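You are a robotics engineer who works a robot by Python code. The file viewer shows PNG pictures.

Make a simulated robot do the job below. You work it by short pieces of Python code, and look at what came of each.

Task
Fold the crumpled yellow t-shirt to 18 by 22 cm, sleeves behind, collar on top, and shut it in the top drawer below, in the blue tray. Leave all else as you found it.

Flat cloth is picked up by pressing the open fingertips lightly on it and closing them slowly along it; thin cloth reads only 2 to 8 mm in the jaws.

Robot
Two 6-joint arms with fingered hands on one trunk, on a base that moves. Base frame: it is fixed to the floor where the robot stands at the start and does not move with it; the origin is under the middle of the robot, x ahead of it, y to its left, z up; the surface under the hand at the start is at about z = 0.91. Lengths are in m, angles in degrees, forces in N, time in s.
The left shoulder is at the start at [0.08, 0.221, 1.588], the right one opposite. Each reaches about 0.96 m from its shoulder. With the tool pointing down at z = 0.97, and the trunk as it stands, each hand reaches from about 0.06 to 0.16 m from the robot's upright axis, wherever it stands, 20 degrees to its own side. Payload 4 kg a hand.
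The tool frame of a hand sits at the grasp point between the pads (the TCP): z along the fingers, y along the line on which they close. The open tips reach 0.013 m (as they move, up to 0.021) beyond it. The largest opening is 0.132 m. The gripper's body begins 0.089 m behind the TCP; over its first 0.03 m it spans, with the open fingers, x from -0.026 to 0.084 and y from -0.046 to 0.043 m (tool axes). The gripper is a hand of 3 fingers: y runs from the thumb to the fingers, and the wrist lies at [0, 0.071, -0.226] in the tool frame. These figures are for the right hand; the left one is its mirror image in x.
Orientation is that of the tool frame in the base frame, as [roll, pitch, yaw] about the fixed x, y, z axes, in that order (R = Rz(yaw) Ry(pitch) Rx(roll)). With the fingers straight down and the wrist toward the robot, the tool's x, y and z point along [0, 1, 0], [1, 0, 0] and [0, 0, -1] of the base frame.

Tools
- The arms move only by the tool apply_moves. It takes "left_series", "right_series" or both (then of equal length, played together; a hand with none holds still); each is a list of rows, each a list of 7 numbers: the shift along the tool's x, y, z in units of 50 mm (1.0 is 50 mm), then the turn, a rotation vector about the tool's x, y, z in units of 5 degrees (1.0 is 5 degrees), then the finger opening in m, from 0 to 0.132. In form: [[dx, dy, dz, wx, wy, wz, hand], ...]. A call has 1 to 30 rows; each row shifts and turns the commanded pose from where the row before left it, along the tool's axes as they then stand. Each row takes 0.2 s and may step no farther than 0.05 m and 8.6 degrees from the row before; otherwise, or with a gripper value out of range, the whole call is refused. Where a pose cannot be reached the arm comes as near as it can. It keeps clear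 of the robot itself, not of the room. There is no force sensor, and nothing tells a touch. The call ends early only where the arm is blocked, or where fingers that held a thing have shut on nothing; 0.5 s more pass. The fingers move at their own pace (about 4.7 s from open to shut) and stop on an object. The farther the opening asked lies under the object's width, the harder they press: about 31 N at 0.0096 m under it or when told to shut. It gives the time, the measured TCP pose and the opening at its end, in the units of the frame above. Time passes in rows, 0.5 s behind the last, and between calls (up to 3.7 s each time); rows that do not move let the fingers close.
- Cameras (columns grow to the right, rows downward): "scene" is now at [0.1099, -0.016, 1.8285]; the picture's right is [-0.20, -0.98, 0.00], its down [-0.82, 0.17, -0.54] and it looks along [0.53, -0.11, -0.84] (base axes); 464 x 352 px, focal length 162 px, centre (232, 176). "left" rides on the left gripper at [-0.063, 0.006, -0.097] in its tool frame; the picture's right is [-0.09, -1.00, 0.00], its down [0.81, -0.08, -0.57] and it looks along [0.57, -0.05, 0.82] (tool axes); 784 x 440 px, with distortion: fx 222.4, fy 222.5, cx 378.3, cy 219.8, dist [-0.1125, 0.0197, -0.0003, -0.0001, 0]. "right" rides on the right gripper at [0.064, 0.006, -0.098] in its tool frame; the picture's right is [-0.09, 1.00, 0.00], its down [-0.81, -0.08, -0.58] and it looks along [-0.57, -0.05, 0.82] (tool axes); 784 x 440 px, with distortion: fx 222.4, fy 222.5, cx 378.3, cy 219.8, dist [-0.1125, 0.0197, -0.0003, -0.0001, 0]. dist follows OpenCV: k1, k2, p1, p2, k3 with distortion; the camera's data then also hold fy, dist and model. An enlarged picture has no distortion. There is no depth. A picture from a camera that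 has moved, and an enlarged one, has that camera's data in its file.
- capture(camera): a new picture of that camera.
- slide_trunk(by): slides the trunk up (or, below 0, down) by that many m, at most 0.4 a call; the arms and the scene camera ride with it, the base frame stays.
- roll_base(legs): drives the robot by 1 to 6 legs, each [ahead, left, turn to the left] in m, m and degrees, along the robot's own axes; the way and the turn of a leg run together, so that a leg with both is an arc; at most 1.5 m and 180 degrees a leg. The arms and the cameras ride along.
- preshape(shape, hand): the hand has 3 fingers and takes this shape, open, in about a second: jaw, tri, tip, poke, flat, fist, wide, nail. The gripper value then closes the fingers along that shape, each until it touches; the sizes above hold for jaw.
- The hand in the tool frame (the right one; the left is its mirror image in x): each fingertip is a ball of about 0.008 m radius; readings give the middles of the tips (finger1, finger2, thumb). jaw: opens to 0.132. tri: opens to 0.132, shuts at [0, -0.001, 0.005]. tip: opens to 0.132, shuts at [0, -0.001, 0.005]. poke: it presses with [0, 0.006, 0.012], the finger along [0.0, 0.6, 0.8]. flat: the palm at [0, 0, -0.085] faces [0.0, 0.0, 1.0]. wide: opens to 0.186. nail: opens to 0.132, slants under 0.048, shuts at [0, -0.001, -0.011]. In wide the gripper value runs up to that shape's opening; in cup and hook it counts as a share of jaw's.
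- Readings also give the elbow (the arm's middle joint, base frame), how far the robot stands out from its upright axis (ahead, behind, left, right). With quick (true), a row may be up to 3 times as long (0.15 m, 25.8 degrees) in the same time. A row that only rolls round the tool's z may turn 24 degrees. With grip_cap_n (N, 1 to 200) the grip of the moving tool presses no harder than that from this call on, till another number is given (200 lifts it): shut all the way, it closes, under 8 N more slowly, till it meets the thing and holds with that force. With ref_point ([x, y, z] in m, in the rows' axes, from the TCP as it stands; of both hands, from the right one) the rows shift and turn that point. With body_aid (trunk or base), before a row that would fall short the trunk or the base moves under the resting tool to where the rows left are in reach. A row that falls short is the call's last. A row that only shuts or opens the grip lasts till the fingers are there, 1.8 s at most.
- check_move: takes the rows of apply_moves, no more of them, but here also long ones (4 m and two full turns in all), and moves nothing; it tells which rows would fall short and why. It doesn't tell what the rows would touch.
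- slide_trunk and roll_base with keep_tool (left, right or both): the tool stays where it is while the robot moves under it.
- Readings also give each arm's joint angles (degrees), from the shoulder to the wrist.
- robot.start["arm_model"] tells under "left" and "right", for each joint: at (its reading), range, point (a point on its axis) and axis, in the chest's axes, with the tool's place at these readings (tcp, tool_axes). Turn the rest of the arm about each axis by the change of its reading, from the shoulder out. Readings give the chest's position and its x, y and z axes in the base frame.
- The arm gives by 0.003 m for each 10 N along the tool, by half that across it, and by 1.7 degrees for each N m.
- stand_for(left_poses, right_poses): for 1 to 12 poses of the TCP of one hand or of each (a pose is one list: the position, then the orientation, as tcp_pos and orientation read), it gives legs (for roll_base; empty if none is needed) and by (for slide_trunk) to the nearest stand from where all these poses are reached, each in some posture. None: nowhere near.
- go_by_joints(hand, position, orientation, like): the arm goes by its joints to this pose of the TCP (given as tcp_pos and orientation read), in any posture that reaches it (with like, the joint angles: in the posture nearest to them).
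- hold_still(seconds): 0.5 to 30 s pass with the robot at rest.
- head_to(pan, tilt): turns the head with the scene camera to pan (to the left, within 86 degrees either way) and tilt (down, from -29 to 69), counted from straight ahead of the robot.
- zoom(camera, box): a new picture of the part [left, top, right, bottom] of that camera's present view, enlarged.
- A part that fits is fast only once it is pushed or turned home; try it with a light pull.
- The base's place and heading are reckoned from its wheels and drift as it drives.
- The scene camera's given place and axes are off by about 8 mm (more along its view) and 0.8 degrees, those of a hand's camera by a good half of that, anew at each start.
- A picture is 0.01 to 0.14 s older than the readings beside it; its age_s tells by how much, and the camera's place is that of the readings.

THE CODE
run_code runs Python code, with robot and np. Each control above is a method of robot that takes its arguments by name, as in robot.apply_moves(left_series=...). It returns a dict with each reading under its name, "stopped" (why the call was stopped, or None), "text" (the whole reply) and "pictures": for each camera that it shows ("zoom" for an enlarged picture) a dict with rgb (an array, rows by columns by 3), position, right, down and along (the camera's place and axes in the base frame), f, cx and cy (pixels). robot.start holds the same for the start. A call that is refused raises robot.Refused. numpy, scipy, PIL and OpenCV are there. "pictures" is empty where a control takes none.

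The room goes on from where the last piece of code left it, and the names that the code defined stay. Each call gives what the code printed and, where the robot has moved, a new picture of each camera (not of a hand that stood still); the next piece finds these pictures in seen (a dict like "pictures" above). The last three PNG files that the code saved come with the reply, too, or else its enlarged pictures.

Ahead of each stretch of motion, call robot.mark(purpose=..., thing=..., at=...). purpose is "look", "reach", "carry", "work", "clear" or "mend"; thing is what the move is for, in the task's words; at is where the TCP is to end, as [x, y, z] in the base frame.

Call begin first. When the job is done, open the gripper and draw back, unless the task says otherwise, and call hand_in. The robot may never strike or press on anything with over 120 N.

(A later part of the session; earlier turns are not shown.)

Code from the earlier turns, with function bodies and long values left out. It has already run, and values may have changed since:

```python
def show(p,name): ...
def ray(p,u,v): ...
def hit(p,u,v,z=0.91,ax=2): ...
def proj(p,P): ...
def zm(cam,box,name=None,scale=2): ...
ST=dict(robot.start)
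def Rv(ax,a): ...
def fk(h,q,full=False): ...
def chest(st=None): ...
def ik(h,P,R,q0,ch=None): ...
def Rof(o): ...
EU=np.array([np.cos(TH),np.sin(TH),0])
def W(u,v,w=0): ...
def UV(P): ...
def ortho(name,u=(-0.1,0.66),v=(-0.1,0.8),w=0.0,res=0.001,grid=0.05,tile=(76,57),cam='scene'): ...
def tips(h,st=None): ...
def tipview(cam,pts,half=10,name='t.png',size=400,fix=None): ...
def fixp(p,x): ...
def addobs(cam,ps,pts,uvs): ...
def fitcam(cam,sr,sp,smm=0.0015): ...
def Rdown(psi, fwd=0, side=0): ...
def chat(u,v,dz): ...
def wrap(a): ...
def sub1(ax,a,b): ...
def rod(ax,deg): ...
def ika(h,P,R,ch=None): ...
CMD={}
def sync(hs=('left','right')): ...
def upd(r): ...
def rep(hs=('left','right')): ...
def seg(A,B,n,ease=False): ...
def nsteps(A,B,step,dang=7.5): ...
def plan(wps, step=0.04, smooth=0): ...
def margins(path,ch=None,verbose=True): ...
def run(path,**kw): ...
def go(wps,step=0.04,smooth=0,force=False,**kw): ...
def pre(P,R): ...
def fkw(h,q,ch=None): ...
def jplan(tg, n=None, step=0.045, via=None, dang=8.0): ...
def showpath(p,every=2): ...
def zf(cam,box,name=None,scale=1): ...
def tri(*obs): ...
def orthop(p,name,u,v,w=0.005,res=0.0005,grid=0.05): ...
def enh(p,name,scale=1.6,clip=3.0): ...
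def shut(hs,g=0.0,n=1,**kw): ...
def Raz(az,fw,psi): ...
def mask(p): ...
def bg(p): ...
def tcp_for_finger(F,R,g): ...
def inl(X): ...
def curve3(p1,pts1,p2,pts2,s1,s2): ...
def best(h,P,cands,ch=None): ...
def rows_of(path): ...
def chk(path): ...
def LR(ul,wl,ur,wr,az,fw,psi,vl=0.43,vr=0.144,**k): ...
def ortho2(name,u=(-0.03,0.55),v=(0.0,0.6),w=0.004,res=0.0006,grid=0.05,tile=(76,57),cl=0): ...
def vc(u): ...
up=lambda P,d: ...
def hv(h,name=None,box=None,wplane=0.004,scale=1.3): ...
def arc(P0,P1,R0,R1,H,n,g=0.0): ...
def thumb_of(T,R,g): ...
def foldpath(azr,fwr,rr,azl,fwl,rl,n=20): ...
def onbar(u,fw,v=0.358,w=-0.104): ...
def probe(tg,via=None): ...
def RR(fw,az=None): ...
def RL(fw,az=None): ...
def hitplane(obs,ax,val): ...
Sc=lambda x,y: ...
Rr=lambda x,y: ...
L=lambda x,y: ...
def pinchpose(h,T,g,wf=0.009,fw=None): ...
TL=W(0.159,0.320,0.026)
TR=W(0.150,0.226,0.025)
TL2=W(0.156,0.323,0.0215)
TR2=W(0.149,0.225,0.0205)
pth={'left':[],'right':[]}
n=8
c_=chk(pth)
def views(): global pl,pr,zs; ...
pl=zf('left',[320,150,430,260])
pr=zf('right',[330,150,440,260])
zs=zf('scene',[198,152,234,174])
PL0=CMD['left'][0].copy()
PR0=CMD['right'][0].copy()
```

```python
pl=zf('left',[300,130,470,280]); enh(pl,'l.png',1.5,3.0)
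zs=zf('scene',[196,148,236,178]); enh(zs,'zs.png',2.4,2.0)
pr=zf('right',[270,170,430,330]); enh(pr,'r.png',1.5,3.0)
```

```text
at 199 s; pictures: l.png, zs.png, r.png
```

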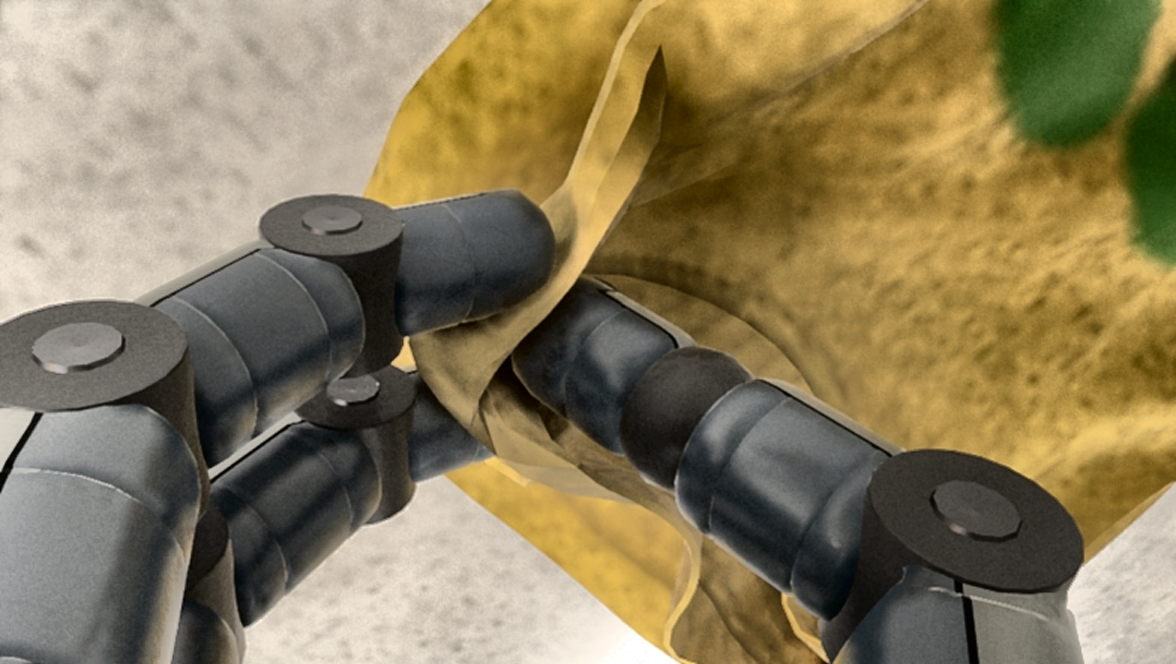

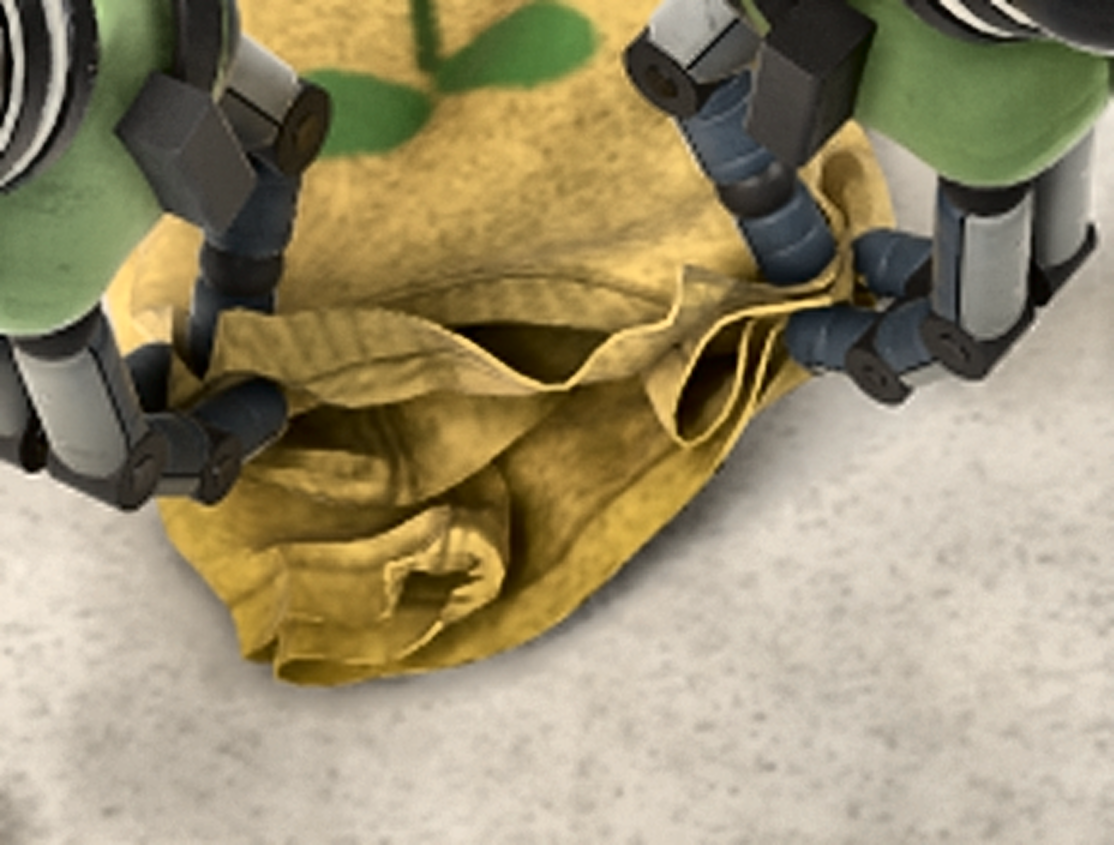

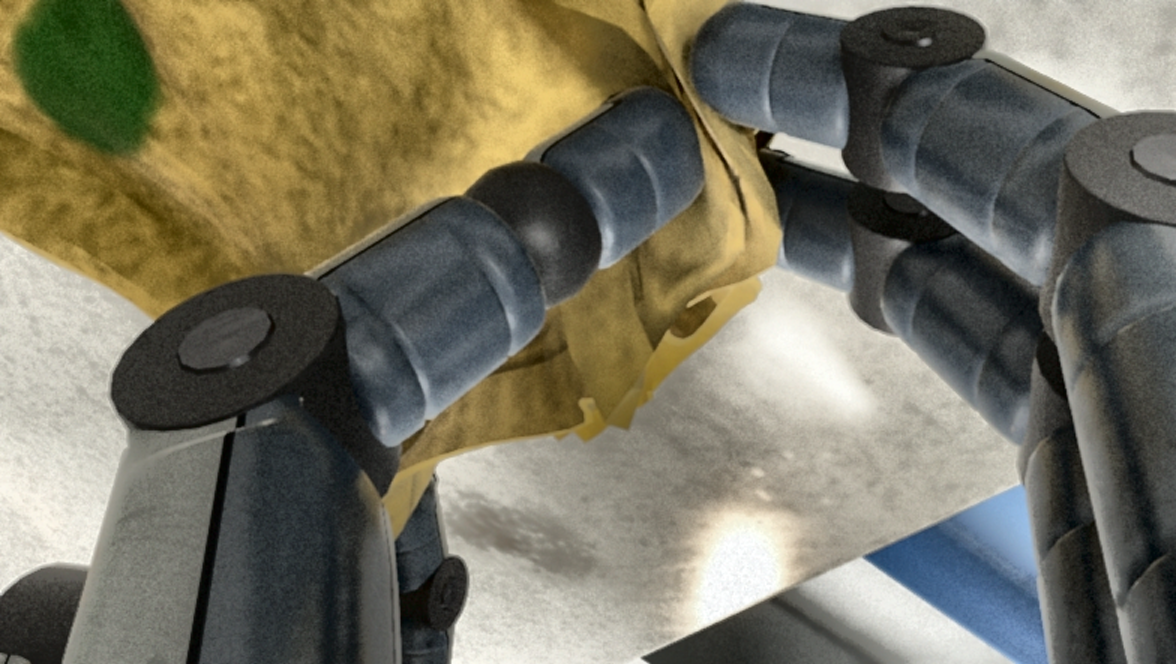

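```python
Sc=lambda x,y:(zs,(x+.5)/2.4-.5,(y+.5)/2.4-.5)
L=lambda x,y:(pl,(x+.5)/1.5-.5,(y+.5)/1.5-.5)
Rr=lambda x,y:(pr,(x+.5)/1.5-.5,(y+.5)/1.5-.5)
for nm,q,w in [('inner corner',(245,657),0.006),('outer corner',(278,680),0.006),('side1',(228,600),0.007),('side2',(165,530),0.008),('hem1',(400,676),0.003),('hem2',(530,640),0.005),('flap',(450,510),0.022),('sleeve',(400,500),0.018)]:
    print(nm,UV(hit(*Sc(*q),0.91+w)).round(4))
print('side from left cam',[UV(hit(*L(*q),0.918))[:2].round(3) for q in [(365,195),(400,105),(490,5)]])
print(UV(tri(Sc(278,680),Rr(630,428))[0]),tri(Sc(278,680),Rr(630,428))[1],UV(tri(Sc(245,657),Rr(587,441))[0]))
for h in('left','right'): print(h,[UV(t).round(4) for t in tips(h)])
```

```text
inner corner [0.1015 0.3444 0.006 ]
outer corner [0.094  0.3381 0.006 ]
side1 [0.1167 0.3464 0.007 ]
side2 [0.1378 0.358  0.008 ]
hem1 [0.0917 0.312  0.003 ]
hem2 [0.0938 0.2828 0.005 ]
flap [0.1197 0.295  0.022 ]
sleeve [0.1277 0.3055 0.018 ]
side from left cam [array([0.119, 0.354]), array([0.134, 0.362]), array([0.155, 0.365])]
[0.0857 0.3337 0.0095] [6.2, 6.2] [0.0917 0.3411 0.0138]
left [array([0.1403, 0.354 , 0.0564]), array([0.1262, 0.3352, 0.056 ]), array([0.1419, 0.3378, 0.0597])]
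right [array([0.1403, 0.1945, 0.0556]), array([0.1234, 0.212 , 0.0554]), array([0.1419, 0.2135, 0.0597])]
at 199 s; pictures: none, as the robot has not moved
```

```python
def thumbpose(h,T,g,fw,az):
    R=RL(fw,az) if h=='left' else RR(fw,az)
    ty=-(g/2+0.0095) if g>0.01 else -0.009
    return (np.array(T)-R@np.array([0,ty,0.003]),R,g)
T1=W(0.134,0.324,0.020); T2=W(0.134,0.324,0.0182)
a=thumbpose('left',T1,0.0,3,25)
pth=plan([{'left':a,'step':0.012}])
gs=np.linspace(0.012,0.056,9)
for i,g in enumerate(gs):
    fw=3 if i<6 else [4,6,7][i-6]
    pth['left'].append(thumbpose('left',T2,g,fw,25))
margins(pth); c_=chk(pth); print(c_)
if c_[0]:
    robot.mark(purpose='mend',thing='folded yellow t-shirt',at=list(map(float,pth['left'][-1][0])))
    run(pth); rep()
    for h in('left','right'): print(h,[UV(t).round(4) for t in tips(h)])
    pl=zf('left',[270,120,480,280]); enh(pl,'l.png',1.5,3.0)
    zs=zf('scene',[194,148,236,180]); enh(zs,'zs.png',2.4,2.0)
```

```text
left 13 margins 24 17 11 4 4 4 4 4 4 4 5 5 6 | max dq 6 end q [-14.  24.   0.  71.  10. -49. 166.]
(True, 'every row is in reach\nleft fingertips at the last pose, as now bent (base frame): [[0.667, -0.013, 0.924], [0.656, -0.035, 0.924], [0.671, -0.029, 0.928]]')
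t 202.3 stopped None
left uvw [0.0992 0.34   0.0183] err [-0.7156  0.2235  1.6925] ang 0.1 open 0.0579 q [-14.5, 23.0, 0.0, 73.0, 10.0, -49.7, 166.4]
   tips [[-0.0127, 0.0347, 0.0051], [0.0125, 0.0347, 0.0044], [-0.0005, -0.0397, 0.0037]] w [0.009  0.0097 0.0195]
right uvw [0.1342 0.2054 0.0582] err [ 0.2781 -1.0216 -0.2815] ang 0.3 open 0.0109 q [-5.5, 27.4, 0.0, 71.0, 35.7, -58.1, 133.2]
   tips [[0.0124, 0.004, 0.0022], [-0.0119, 0.0041, 0.0023], [-0.0001, -0.0109, 0.0013]] w [0.0552 0.055  0.0593]
left [array([0.074 , 0.3659, 0.009 ]), array([0.0632, 0.3431, 0.0097]), array([0.1355, 0.3236, 0.0195])]
right [array([0.1403, 0.1941, 0.0552]), array([0.1234, 0.2116, 0.055 ]), array([0.142 , 0.2131, 0.0593])]
at 202 s; pictures: scene, left, l.png, zs.png
```

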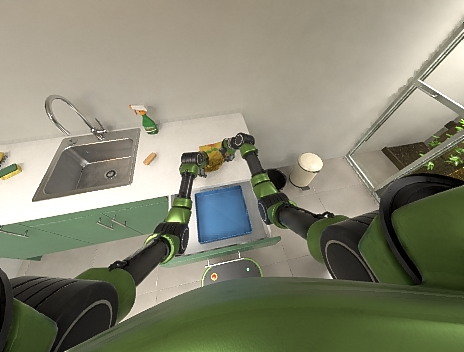

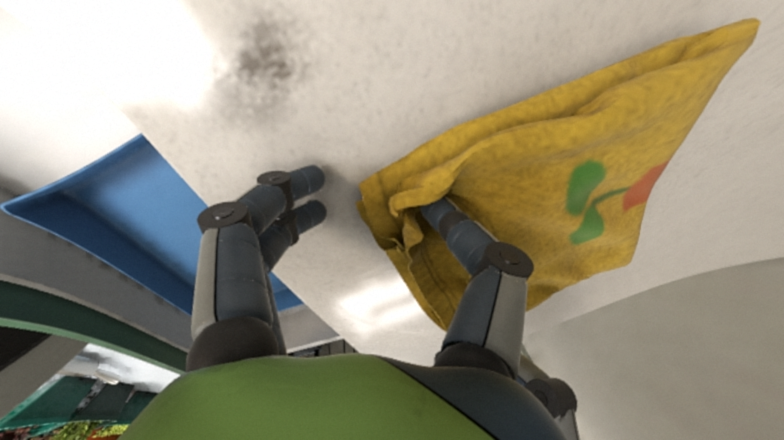

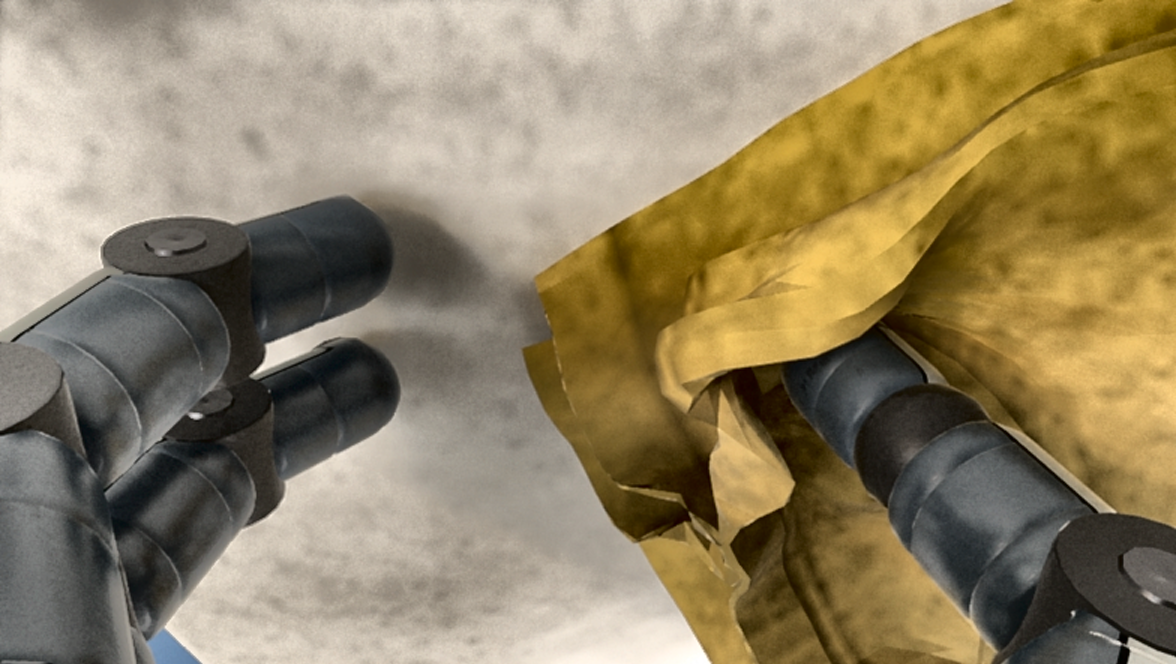

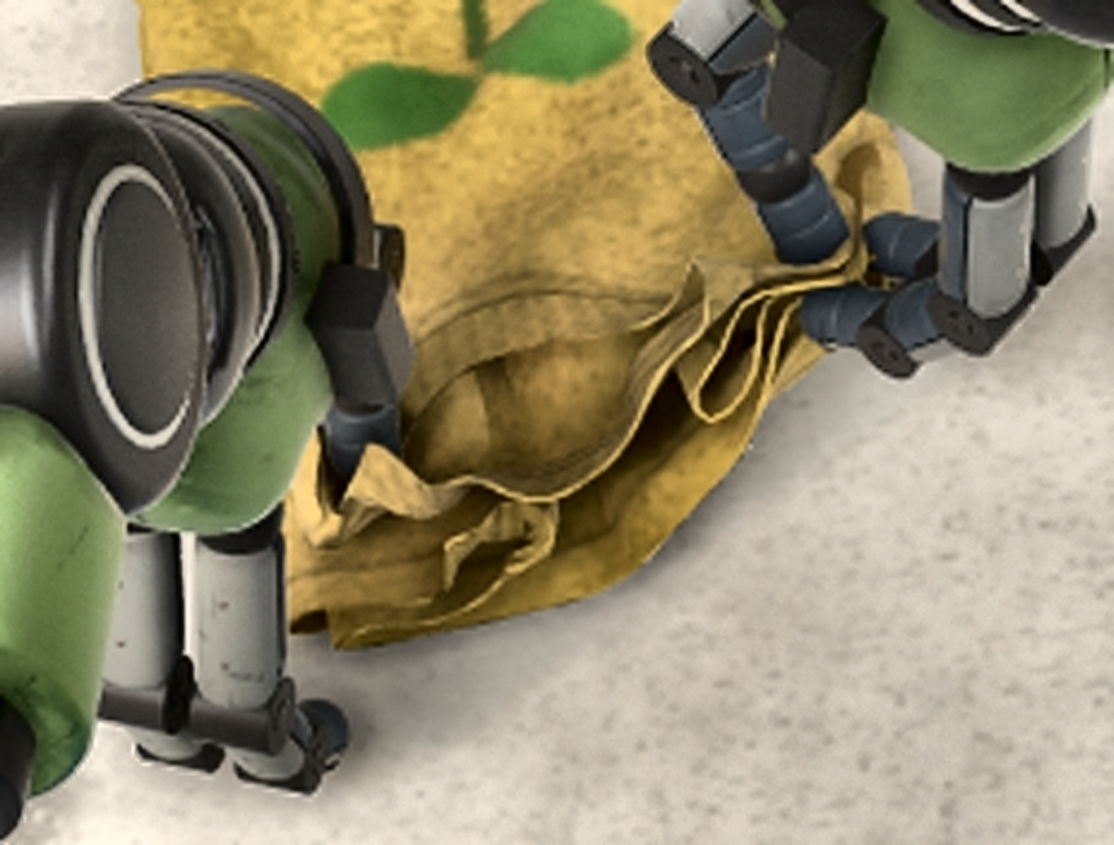

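```python
pth={'left':[]}
T3=W(0.134,0.324,0.0178)
for g in list(np.linspace(0.051,0.006,10)):
    d=g+0.0175
    zf_=0.005 if g>0.025 else 0.0035
    fw=np.degrees(np.arcsin((0.0178-0.0072)/d))
    R=RL(fw,25); P=T3-R@np.array([0,-(g/2+0.0095),zf_-0.001])
    pth['left'].append((P,R,g if g>0.02 else 0.0))
    print(round(g,3),round(fw,1),UV(P).round(4))
pth['left'].append((*pth['left'][-1][:2],0.0))
margins(pth); c_=chk(pth); print(c_[0])
if c_[0]:
    run(pth); rep()
    for h in('left','right'): print(h,[UV(t).round(4) for t in tips(h)])
    pl=zf('left',[300,130,470,280]); enh(pl,'l.png',1.5,3.0)
    zs=zf('scene',[194,148,236,180]); enh(zs,'zs.png',2.4,2.0)
```

```text
0.051 8.9 [0.1021 0.3389 0.0163]
0.046 9.6 [0.1044 0.3378 0.0163]
0.041 10.4 [0.1066 0.3368 0.0163]
0.036 11.4 [0.1089 0.3357 0.0163]
0.031 12.6 [0.1111 0.3347 0.0162]
0.026 14.1 [0.1133 0.3336 0.0162]
0.021 16.0 [0.116  0.3324 0.0147]
0.016 18.4 [0.1182 0.3314 0.0146]
0.011 21.8 [0.1205 0.3303 0.0145]
0.006 26.8 [0.1229 0.3292 0.0144]
left 11 margins 6 6 7 7 8 8 9 11 13 18 18 | max dq 6 end q [-14.  17.   0.  73.  24. -26. 154.]
True
t 205.1 stopped None
left uvw [0.1217 0.33   0.0148] err [-1.1039  0.9551  0.4071] ang 0.4 open 0.0141 q [-13.6, 16.3, 0.0, 74.6, 23.5, -26.4, 153.9]
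   tips [[-0.0118, 0.0084, 0.0021], [0.0112, 0.0091, 0.0028], [0.0, -0.0063, -0.0015]] w [0.0092 0.0082 0.019 ]
right uvw [0.1343 0.2057 0.0582] err [ 0.4781 -0.8216 -0.2815] ang 0.2 open 0.0109 q [-5.5, 27.5, 0.0, 70.9, 35.8, -58.1, 133.2]
   tips [[0.0124, 0.004, 0.0022], [-0.0119, 0.0041, 0.0023], [-0.0001, -0.0109, 0.0013]] w [0.0552 0.055  0.0593]
left [array([0.1208, 0.3435, 0.0092]), array([0.1107, 0.3228, 0.0082]), array([0.1261, 0.3279, 0.019 ])]
right [array([0.1405, 0.1944, 0.0552]), array([0.1236, 0.2118, 0.055 ]), array([0.1421, 0.2133, 0.0593])]
at 205 s; pictures: scene, left, l.png, zs.png
```

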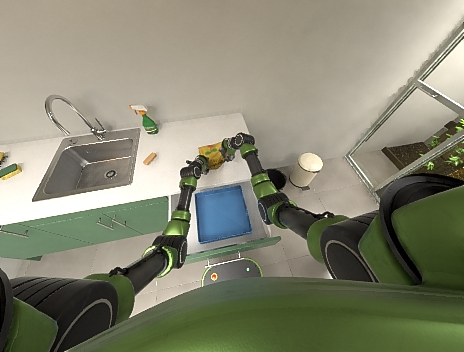

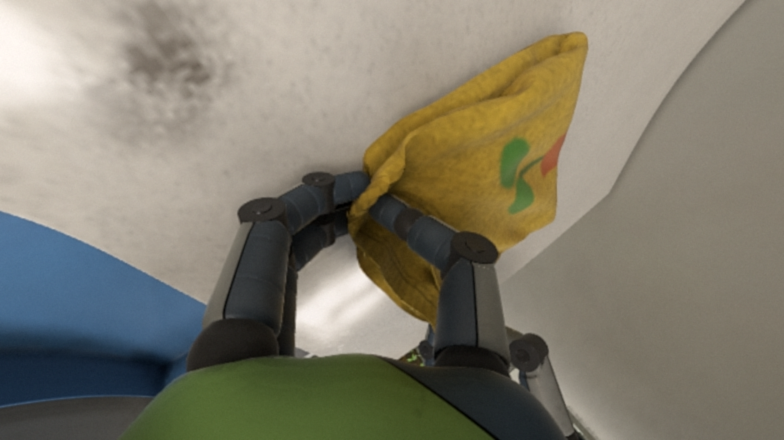

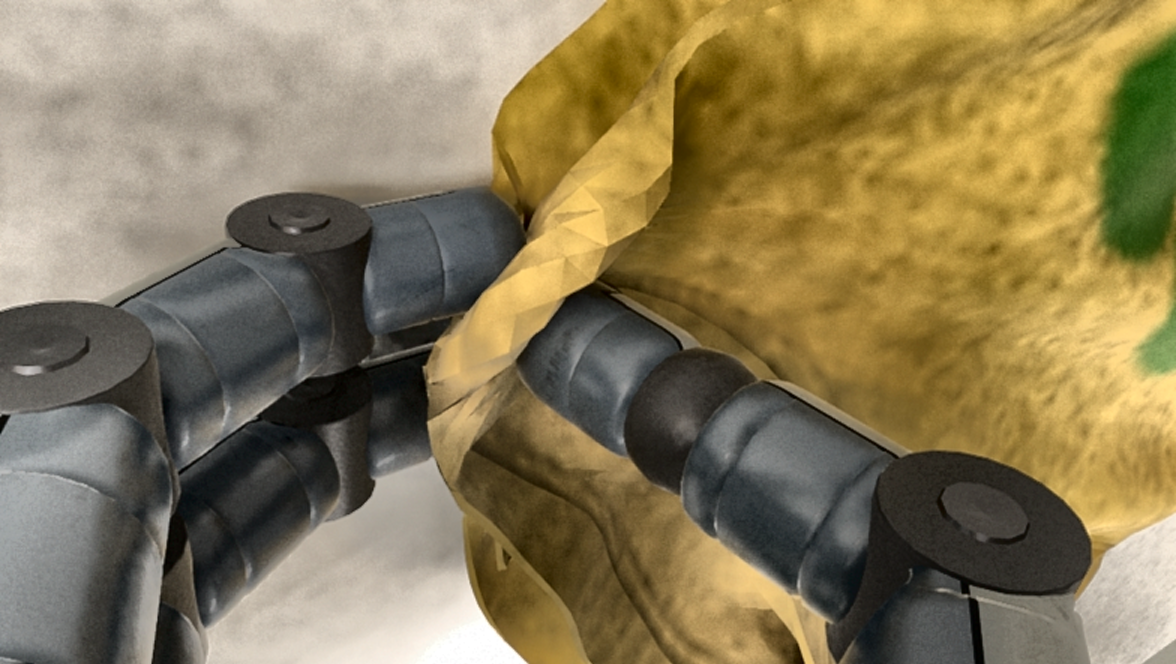

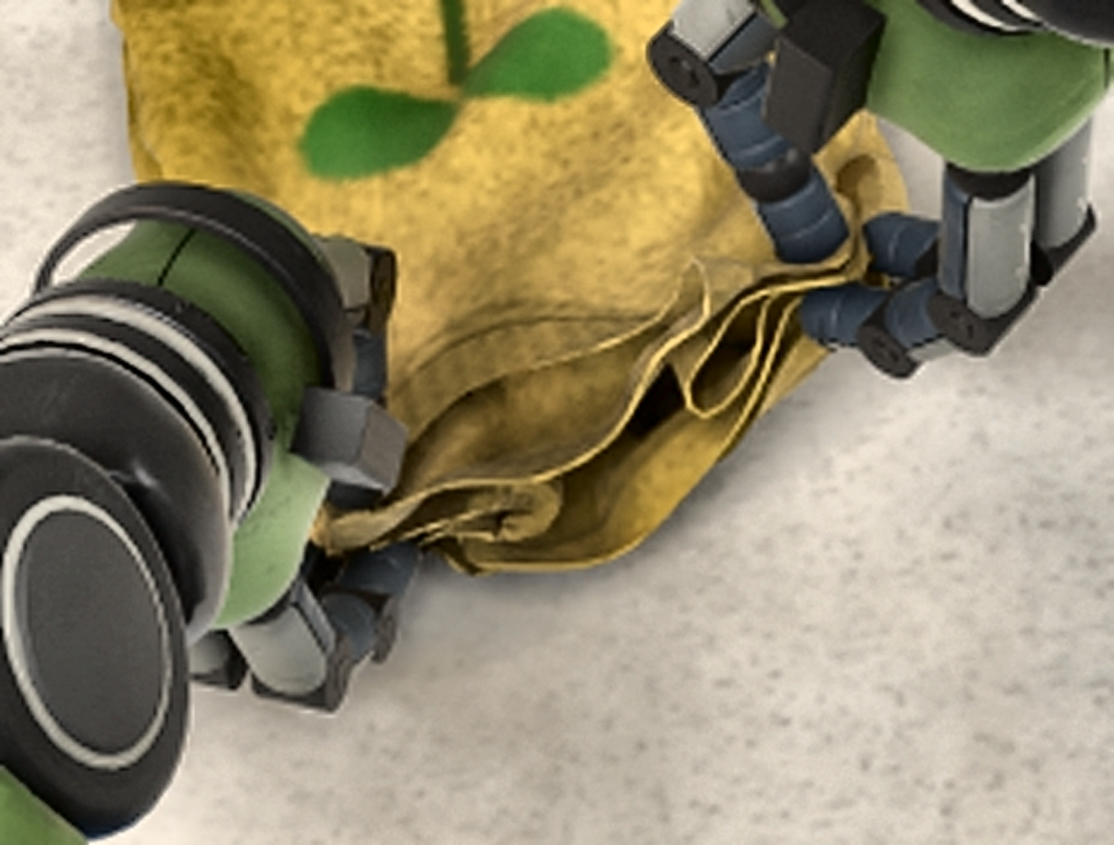

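```python
tg=W(0.130,0.333,0.058)
robot.mark(purpose='carry',thing='folded yellow t-shirt',at=list(map(float,tg)))
go([{'left':(tg,RL(22,36),0.0),'step':0.01}])
pl=zf('left',[300,130,470,280]); enh(pl,'l.png',1.5,3.0)
zs=zf('scene',[194,146,236,178]); enh(zs,'zs.png',2.4,2.0)
```

```text
left 5 margins 22 25 27 29 31 | max dq 4 end q [-10.  22.   0.  76.  34. -43. 141.]
t 206.7 stopped None
left uvw [0.1288 0.3337 0.0574] err [-1.0958  0.8129 -0.6   ] ang 0.3 open 0.0104 q [-10.2, 21.1, 0.0, 77.1, 33.4, -43.8, 141.9]
   tips [[-0.0121, 0.0095, 0.0033], [0.0123, 0.0082, 0.0026], [-0.0007, -0.0059, -0.0006]] w [0.0508 0.052  0.0601]
at 207 s; pictures: scene, left, l.png, zs.png
```

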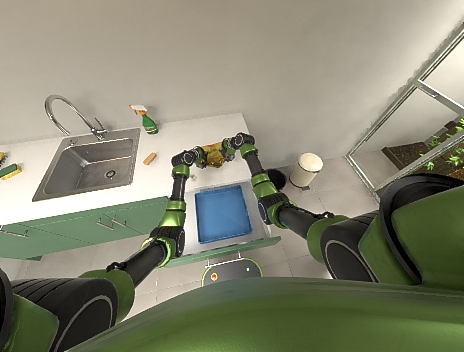

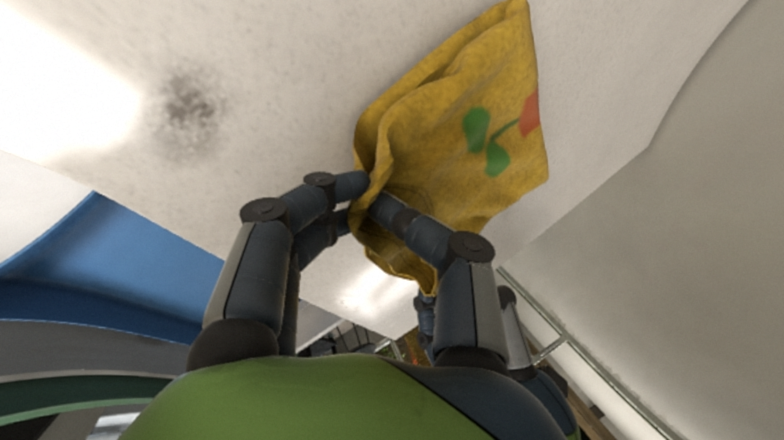

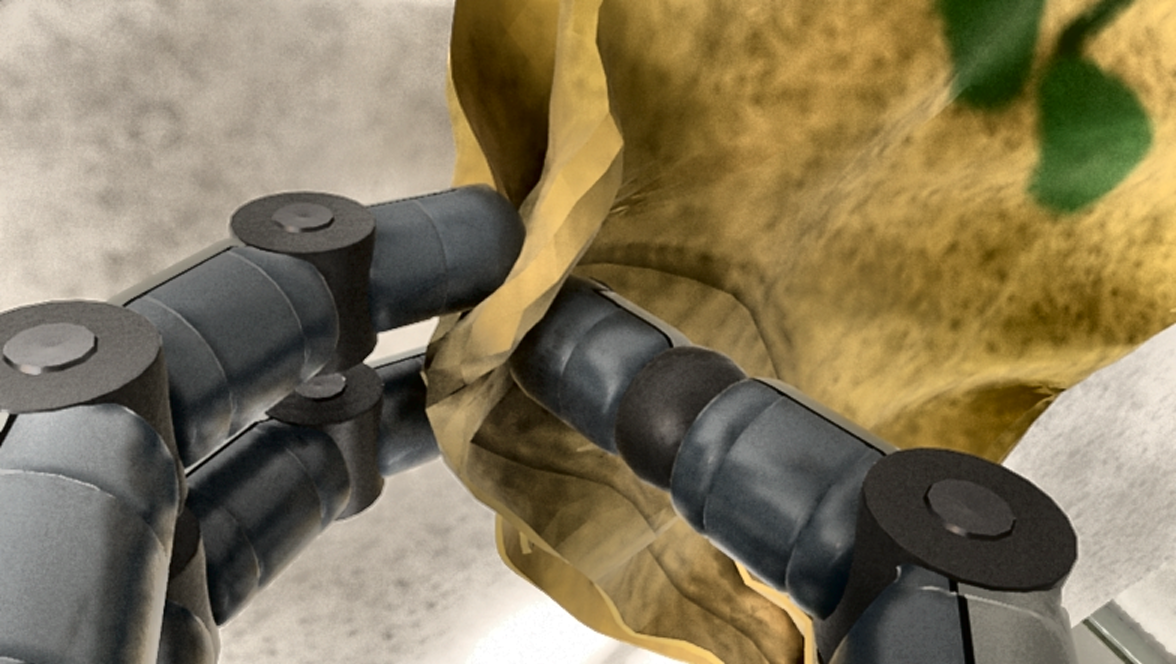

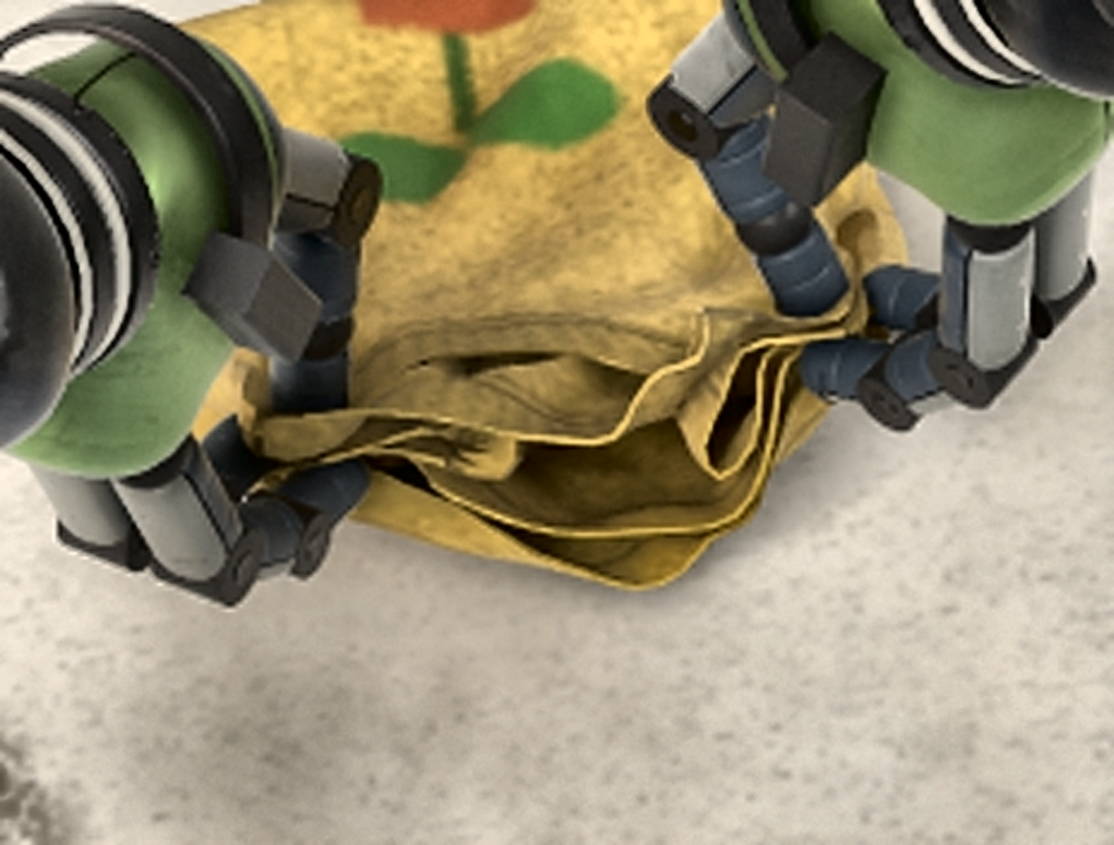

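```python
VL,VR=0.351,0.215
def both(u,w,fl=18,fr=15,vl=None,vr=None,g=0.0,azl=38,azr=44,**kw):
    d={'left':(W(u-0.002,VL if vl is None else vl,w),RL(fl,azl),g),'right':(W(u+0.002,VR if vr is None else vr,w),RR(fr,azr),g)}; d.update(kw); return d
wps=[both(0.125,0.11,vl=0.34,vr=0.206,step=0.02),both(0.10,0.165,vl=0.344,vr=0.208,step=0.022),both(0.05,0.20,step=0.022),both(-0.02,0.205,step=0.02),both(-0.048,0.19,step=0.012),both(-0.052,0.13,step=0.015)]
p=plan(wps,smooth=2); ok=margins(p); c_=chk(p); print(c_[0],len(p['left']))
if ok and c_[0]:
    robot.mark(purpose='carry',thing='folded yellow t-shirt',at=list(map(float,W(-0.205,0.351,-0.125))))
    run(p); rep()
    zs=zf('scene',[180,150,260,240]); enh(zs,'zs.png',2.4,2.0)
    pl=zf('left',[200,0,620,300]); enh(pl,'l.png',1.3,2.0)
    pr=zf('right',[150,0,570,300]); enh(pr,'r.png',1.3,2.0)
```

```text
left 21 margins 28 26 25 23 21 19 18 16 15 14 13 13 12 12 12 12 12 13 14 15 16 | max dq 4 end q [-13.  -1.   0. 120.  23. -65. 156.]
right 21 margins 38 36 35 32 30 28 26 24 23 21 20 20 19 19 19 19 20 21 22 23 24 | max dq 4 end q [ -8.   2.   0. 118.  30. -73. 148.]
True 21
t 211.9 stopped None
left uvw [-0.0553  0.3524  0.13  ] err [-1.1853  1.5783  0.    ] ang 0.2 open 0.0099 q [-13.0, -1.7, 0.0, 120.5, 23.1, -65.2, 155.9]
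   tips [[-0.0121, 0.0095, 0.0033], [0.0126, 0.0083, 0.0035], [-0.0007, -0.0059, -0.0006]] w [0.1239 0.1241 0.1324]
right uvw [-0.0503  0.2148  0.1295] err [-0.3475 -0.1486 -0.5   ] ang 0.4 open 0.0107 q [-8.8, 1.3, 0.0, 118.4, 29.5, -72.6, 148.0]
   tips [[0.0124, 0.004, 0.0022], [-0.0114, 0.0042, 0.0033], [-0.0001, -0.0109, 0.0013]] w [0.1264 0.1252 0.1311]
at 212 s; pictures: scene, right, left, zs.png, l.png, r.png
```

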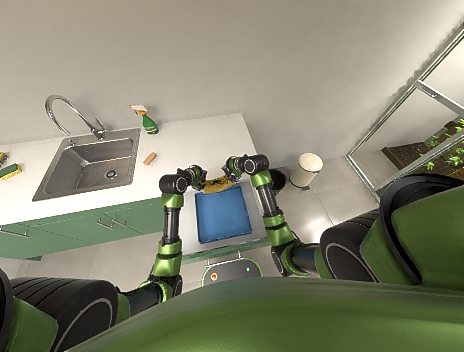

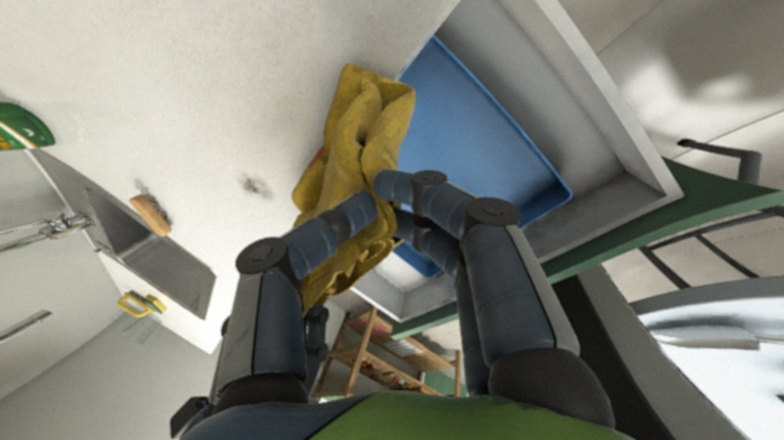

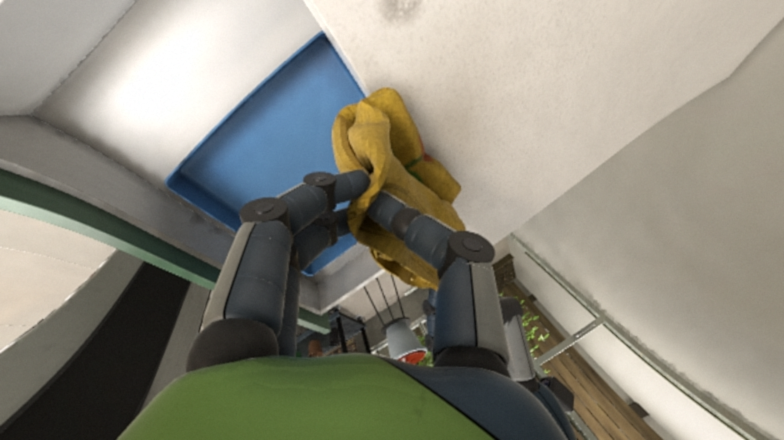

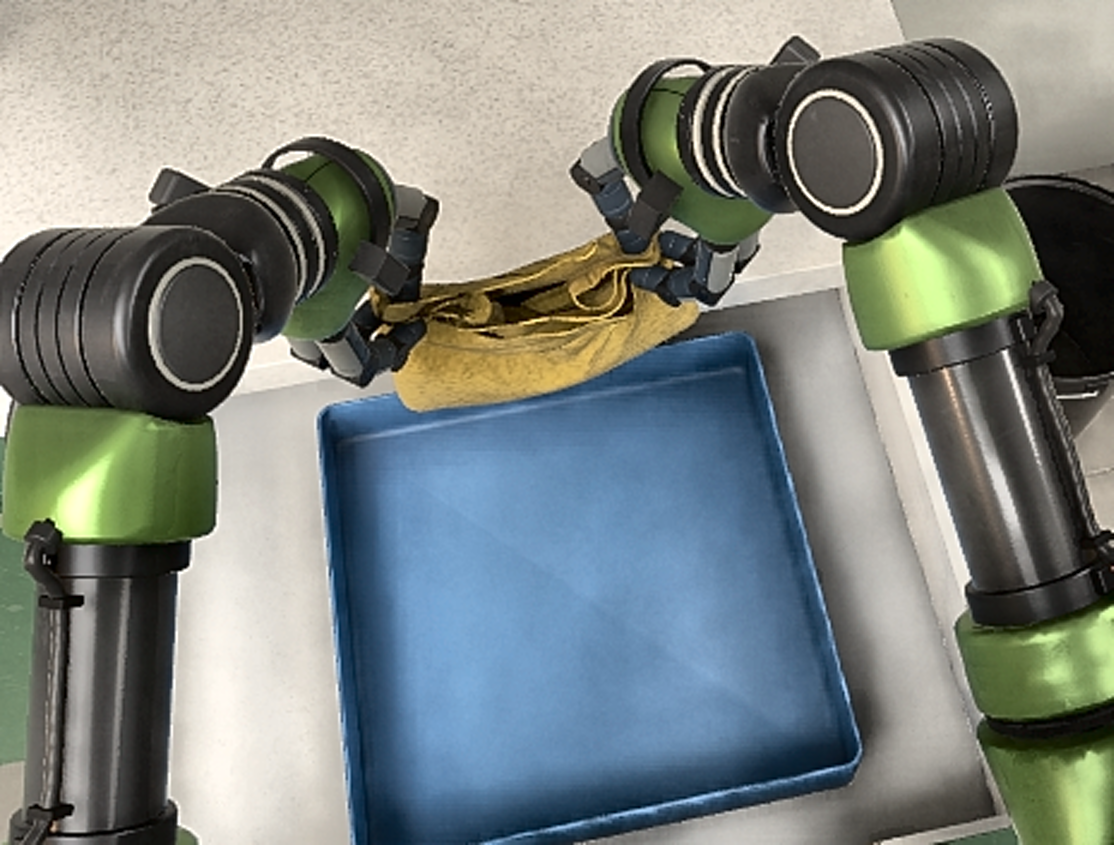

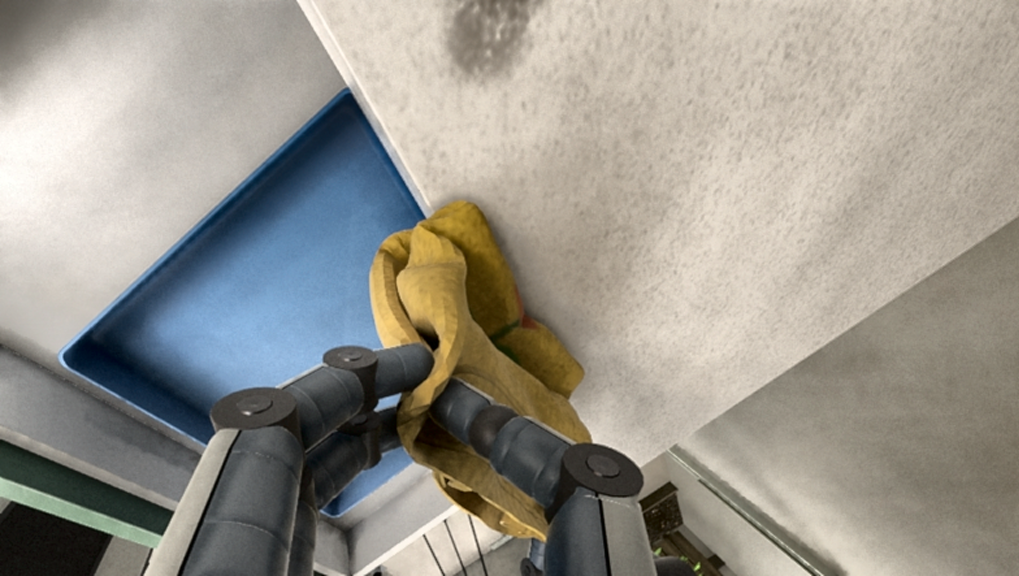

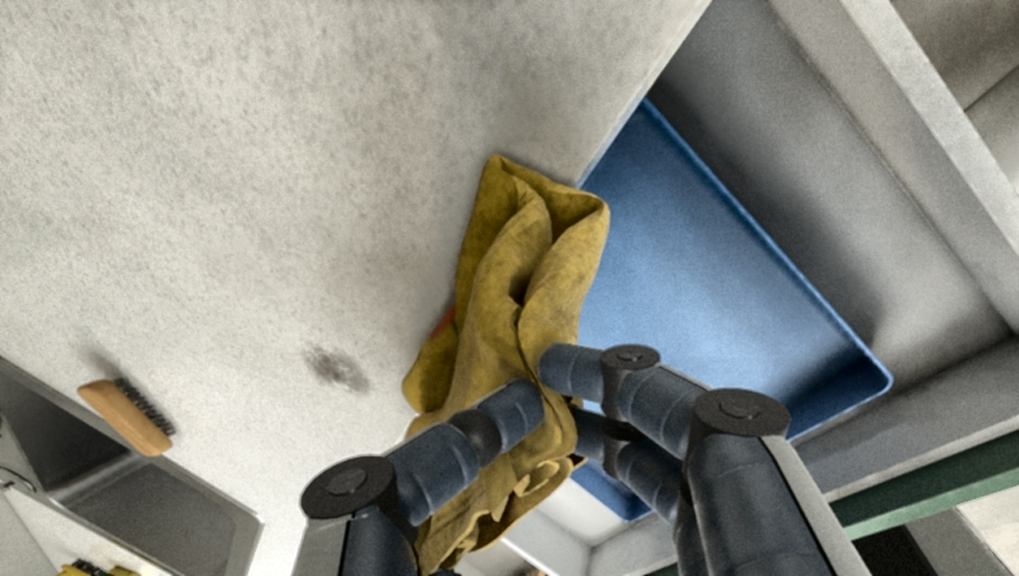

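```python
L=lambda x,y:(pl,(x+.5)/1.3-.5,(y+.5)/1.3-.5)
Rr=lambda x,y:(pr,(x+.5)/1.3-.5,(y+.5)/1.3-.5)
X,e=tri(Rr(495,157),L(583,372)); print('right fold corner',UV(X),e)
X,e=tri(Rr(404,385),L(470,202)); print('left fold corner',UV(X),e)
for q in [(495,157),(458,270),(404,385)]: print(UV(hit(*Rr(*q),0.92)))
for q in [(470,202),(515,290),(583,372)]: print(UV(hit(*L(*q),0.92)))
for u_,w_ in [(-0.06,0.22),(-0.07,0.22),(-0.07,0.24)]:
    d=both(u_,w_); print([round(ika(h,*d[h][:2])[0][1]) for h in('left','right')])
```

```text
right fold corner [0.0388 0.2006 0.0109] [0.5, 0.5]
left fold corner [0.016  0.3654 0.0176] [0.9, 0.9]
[0.0386 0.2008 0.01  ]
[0.0267 0.2635 0.01  ]
[0.0186 0.3735 0.01  ]
[0.0171 0.3632 0.01  ]
[0.0183 0.3013 0.01  ]
[0.0396 0.1996 0.01  ]
[9, 16]
[9, 16]
[8, 14]
at 212 s; pictures: none, as the robot has not moved
```

```python
robot.mark(purpose='mend',thing='folded yellow t-shirt',at=list(map(float,W(-0.05,0.351,0.09))))
go([both(-0.062,0.19,step=0.025),both(-0.066,0.218,step=0.012)])
L=lambda x,y:(pl,(x+.5)/1.3-.5,(y+.5)/1.3-.5)
pl=zf('left',[200,0,620,300]); enh(pl,'l.png',1.3,2.0)
pr=zf('right',[150,0,570,300]); enh(pr,'r.png',1.3,2.0)
zs=zf('scene',[180,140,260,230]); enh(zs,'zs.png',2.2,2.0)
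```

```text
left 6 margins 14 13 11 10 10 9 | max dq 3 end q [-14.   4.   0. 130.  21. -80. 163.]
right 6 margins 22 21 19 18 17 16 | max dq 3 end q [ -9.   7.   0. 128.  29. -86. 156.]
t 213.5 stopped None
left uvw [-0.0691  0.352   0.2179] err [-0.962   1.1149 -0.1   ] ang 0.2 open 0.0099 q [-13.6, 3.7, 0.0, 131.3, 20.7, -80.0, 162.7]
   tips [[-0.0121, 0.0095, 0.0033], [0.0126, 0.0083, 0.0035], [-0.0007, -0.0059, -0.0006]] w [0.2118 0.212  0.2203]
right uvw [-0.0637  0.2157  0.2174] err [ 0.3758  0.688  -0.6   ] ang 0.4 open 0.0107 q [-9.3, 6.9, 0.0, 128.8, 27.7, -86.4, 156.1]
   tips [[0.0124, 0.004, 0.0022], [-0.0114, 0.0042, 0.0033], [-0.0001, -0.0109, 0.0013]] w [0.2143 0.213  0.219 ]
at 214 s; pictures: scene, right, left, l.png, r.png, zs.png
```

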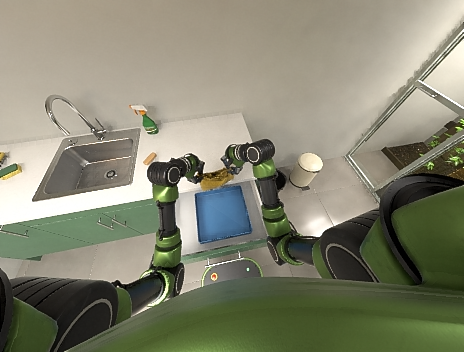

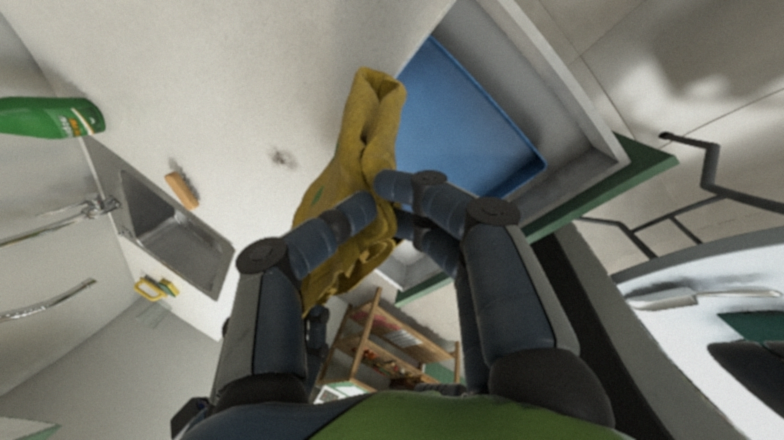

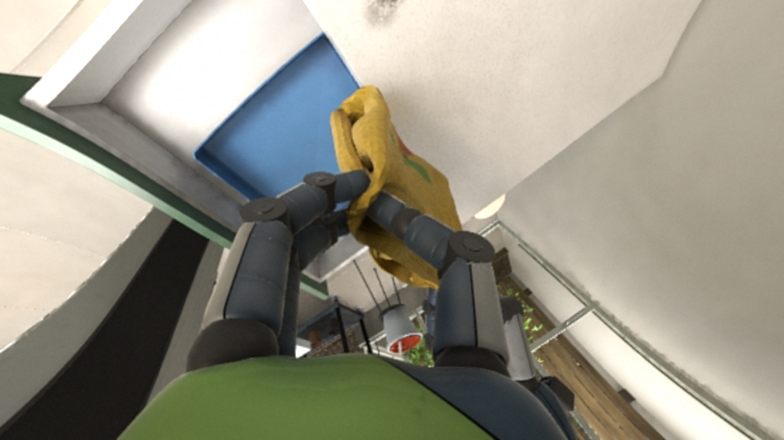

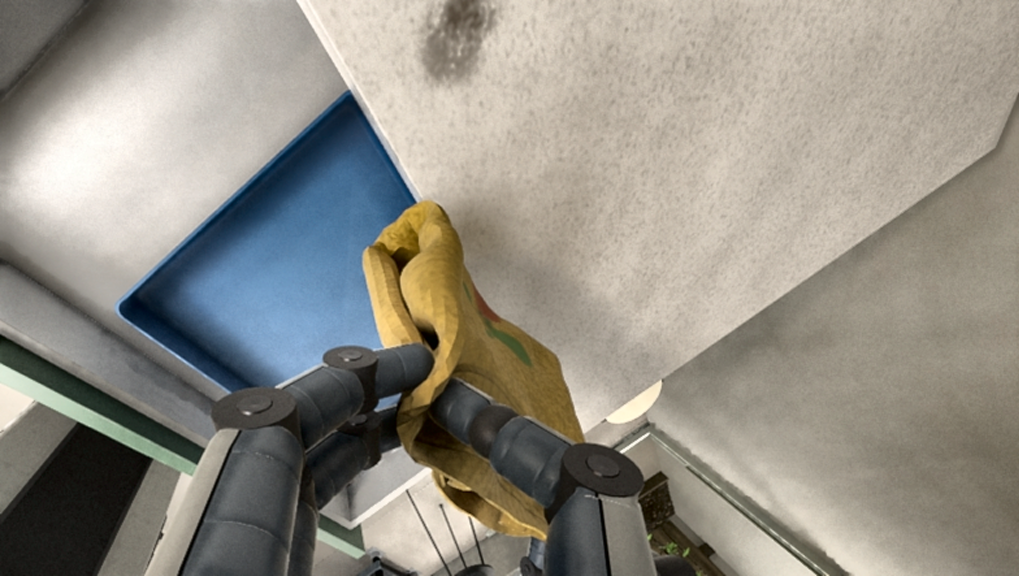

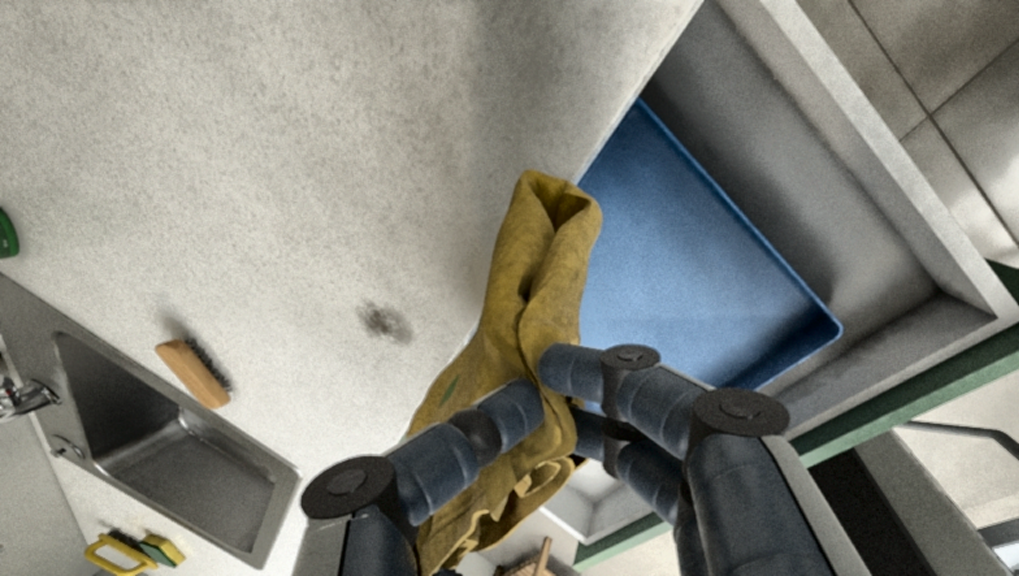

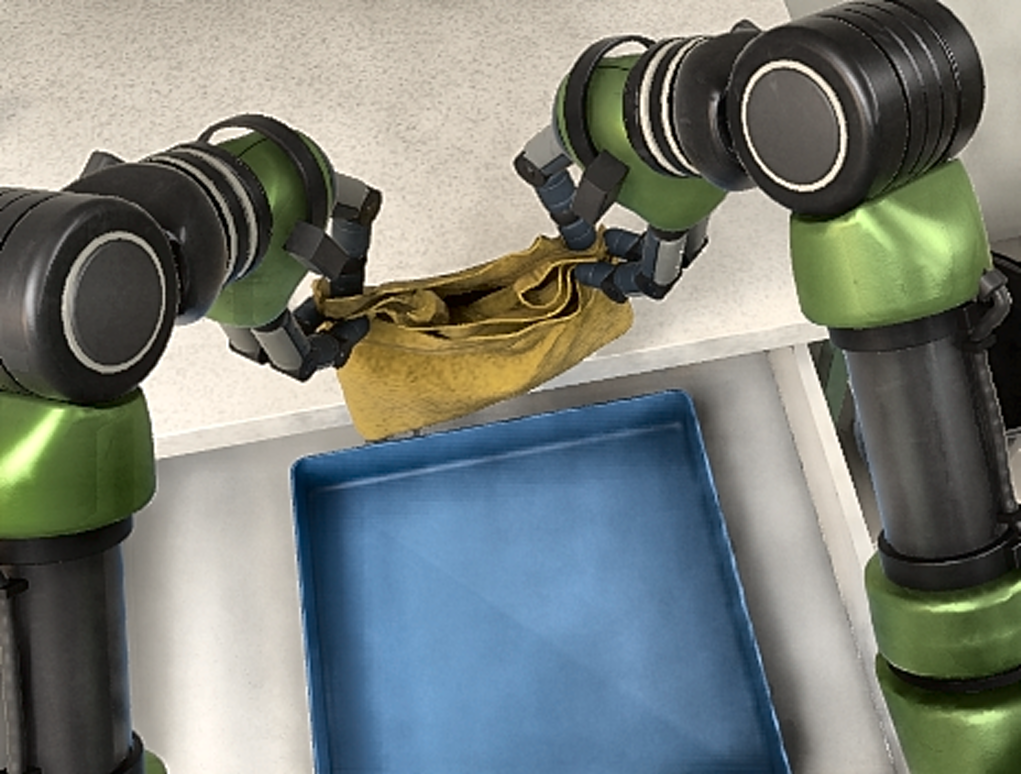

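```python
L=lambda x,y:(pl,(x+.5)/1.3-.5,(y+.5)/1.3-.5)
Rr=lambda x,y:(pr,(x+.5)/1.3-.5,(y+.5)/1.3-.5)
Sc=lambda x,y:(zs,(x+.5)/2.2-.5,(y+.5)/2.2-.5)
for nm,obs in [('right corner front',(Rr(530,171),L(556,357))),('right corner back',(Rr(600,210),Sc(631,328))),('left corner',(L(415,205),Sc(368,439))),('left corner b',(L(385,232),Sc(368,439)))]:
    X,e=tri(*obs); print(nm,UV(X).round(4),e)
pl2=zf('left',[320,60,470,220]); enh(pl2,'l.png',1.3,3.0)
pr2=zf('right',[300,40,450,200]); enh(pr2,'r.png',1.3,3.0)
```

```text
right corner front [0.0177 0.2019 0.0649] [3.2, 3.2]
right corner back [-0.0308  0.1885  0.0835] [2.3, 2.3]
left corner [-0.0124  0.3625 -0.0152] [9.1, 9.1]
left corner b [-0.0417  0.3641  0.0271] [1.0, 1.0]
at 214 s; pictures: l.png, r.png
```

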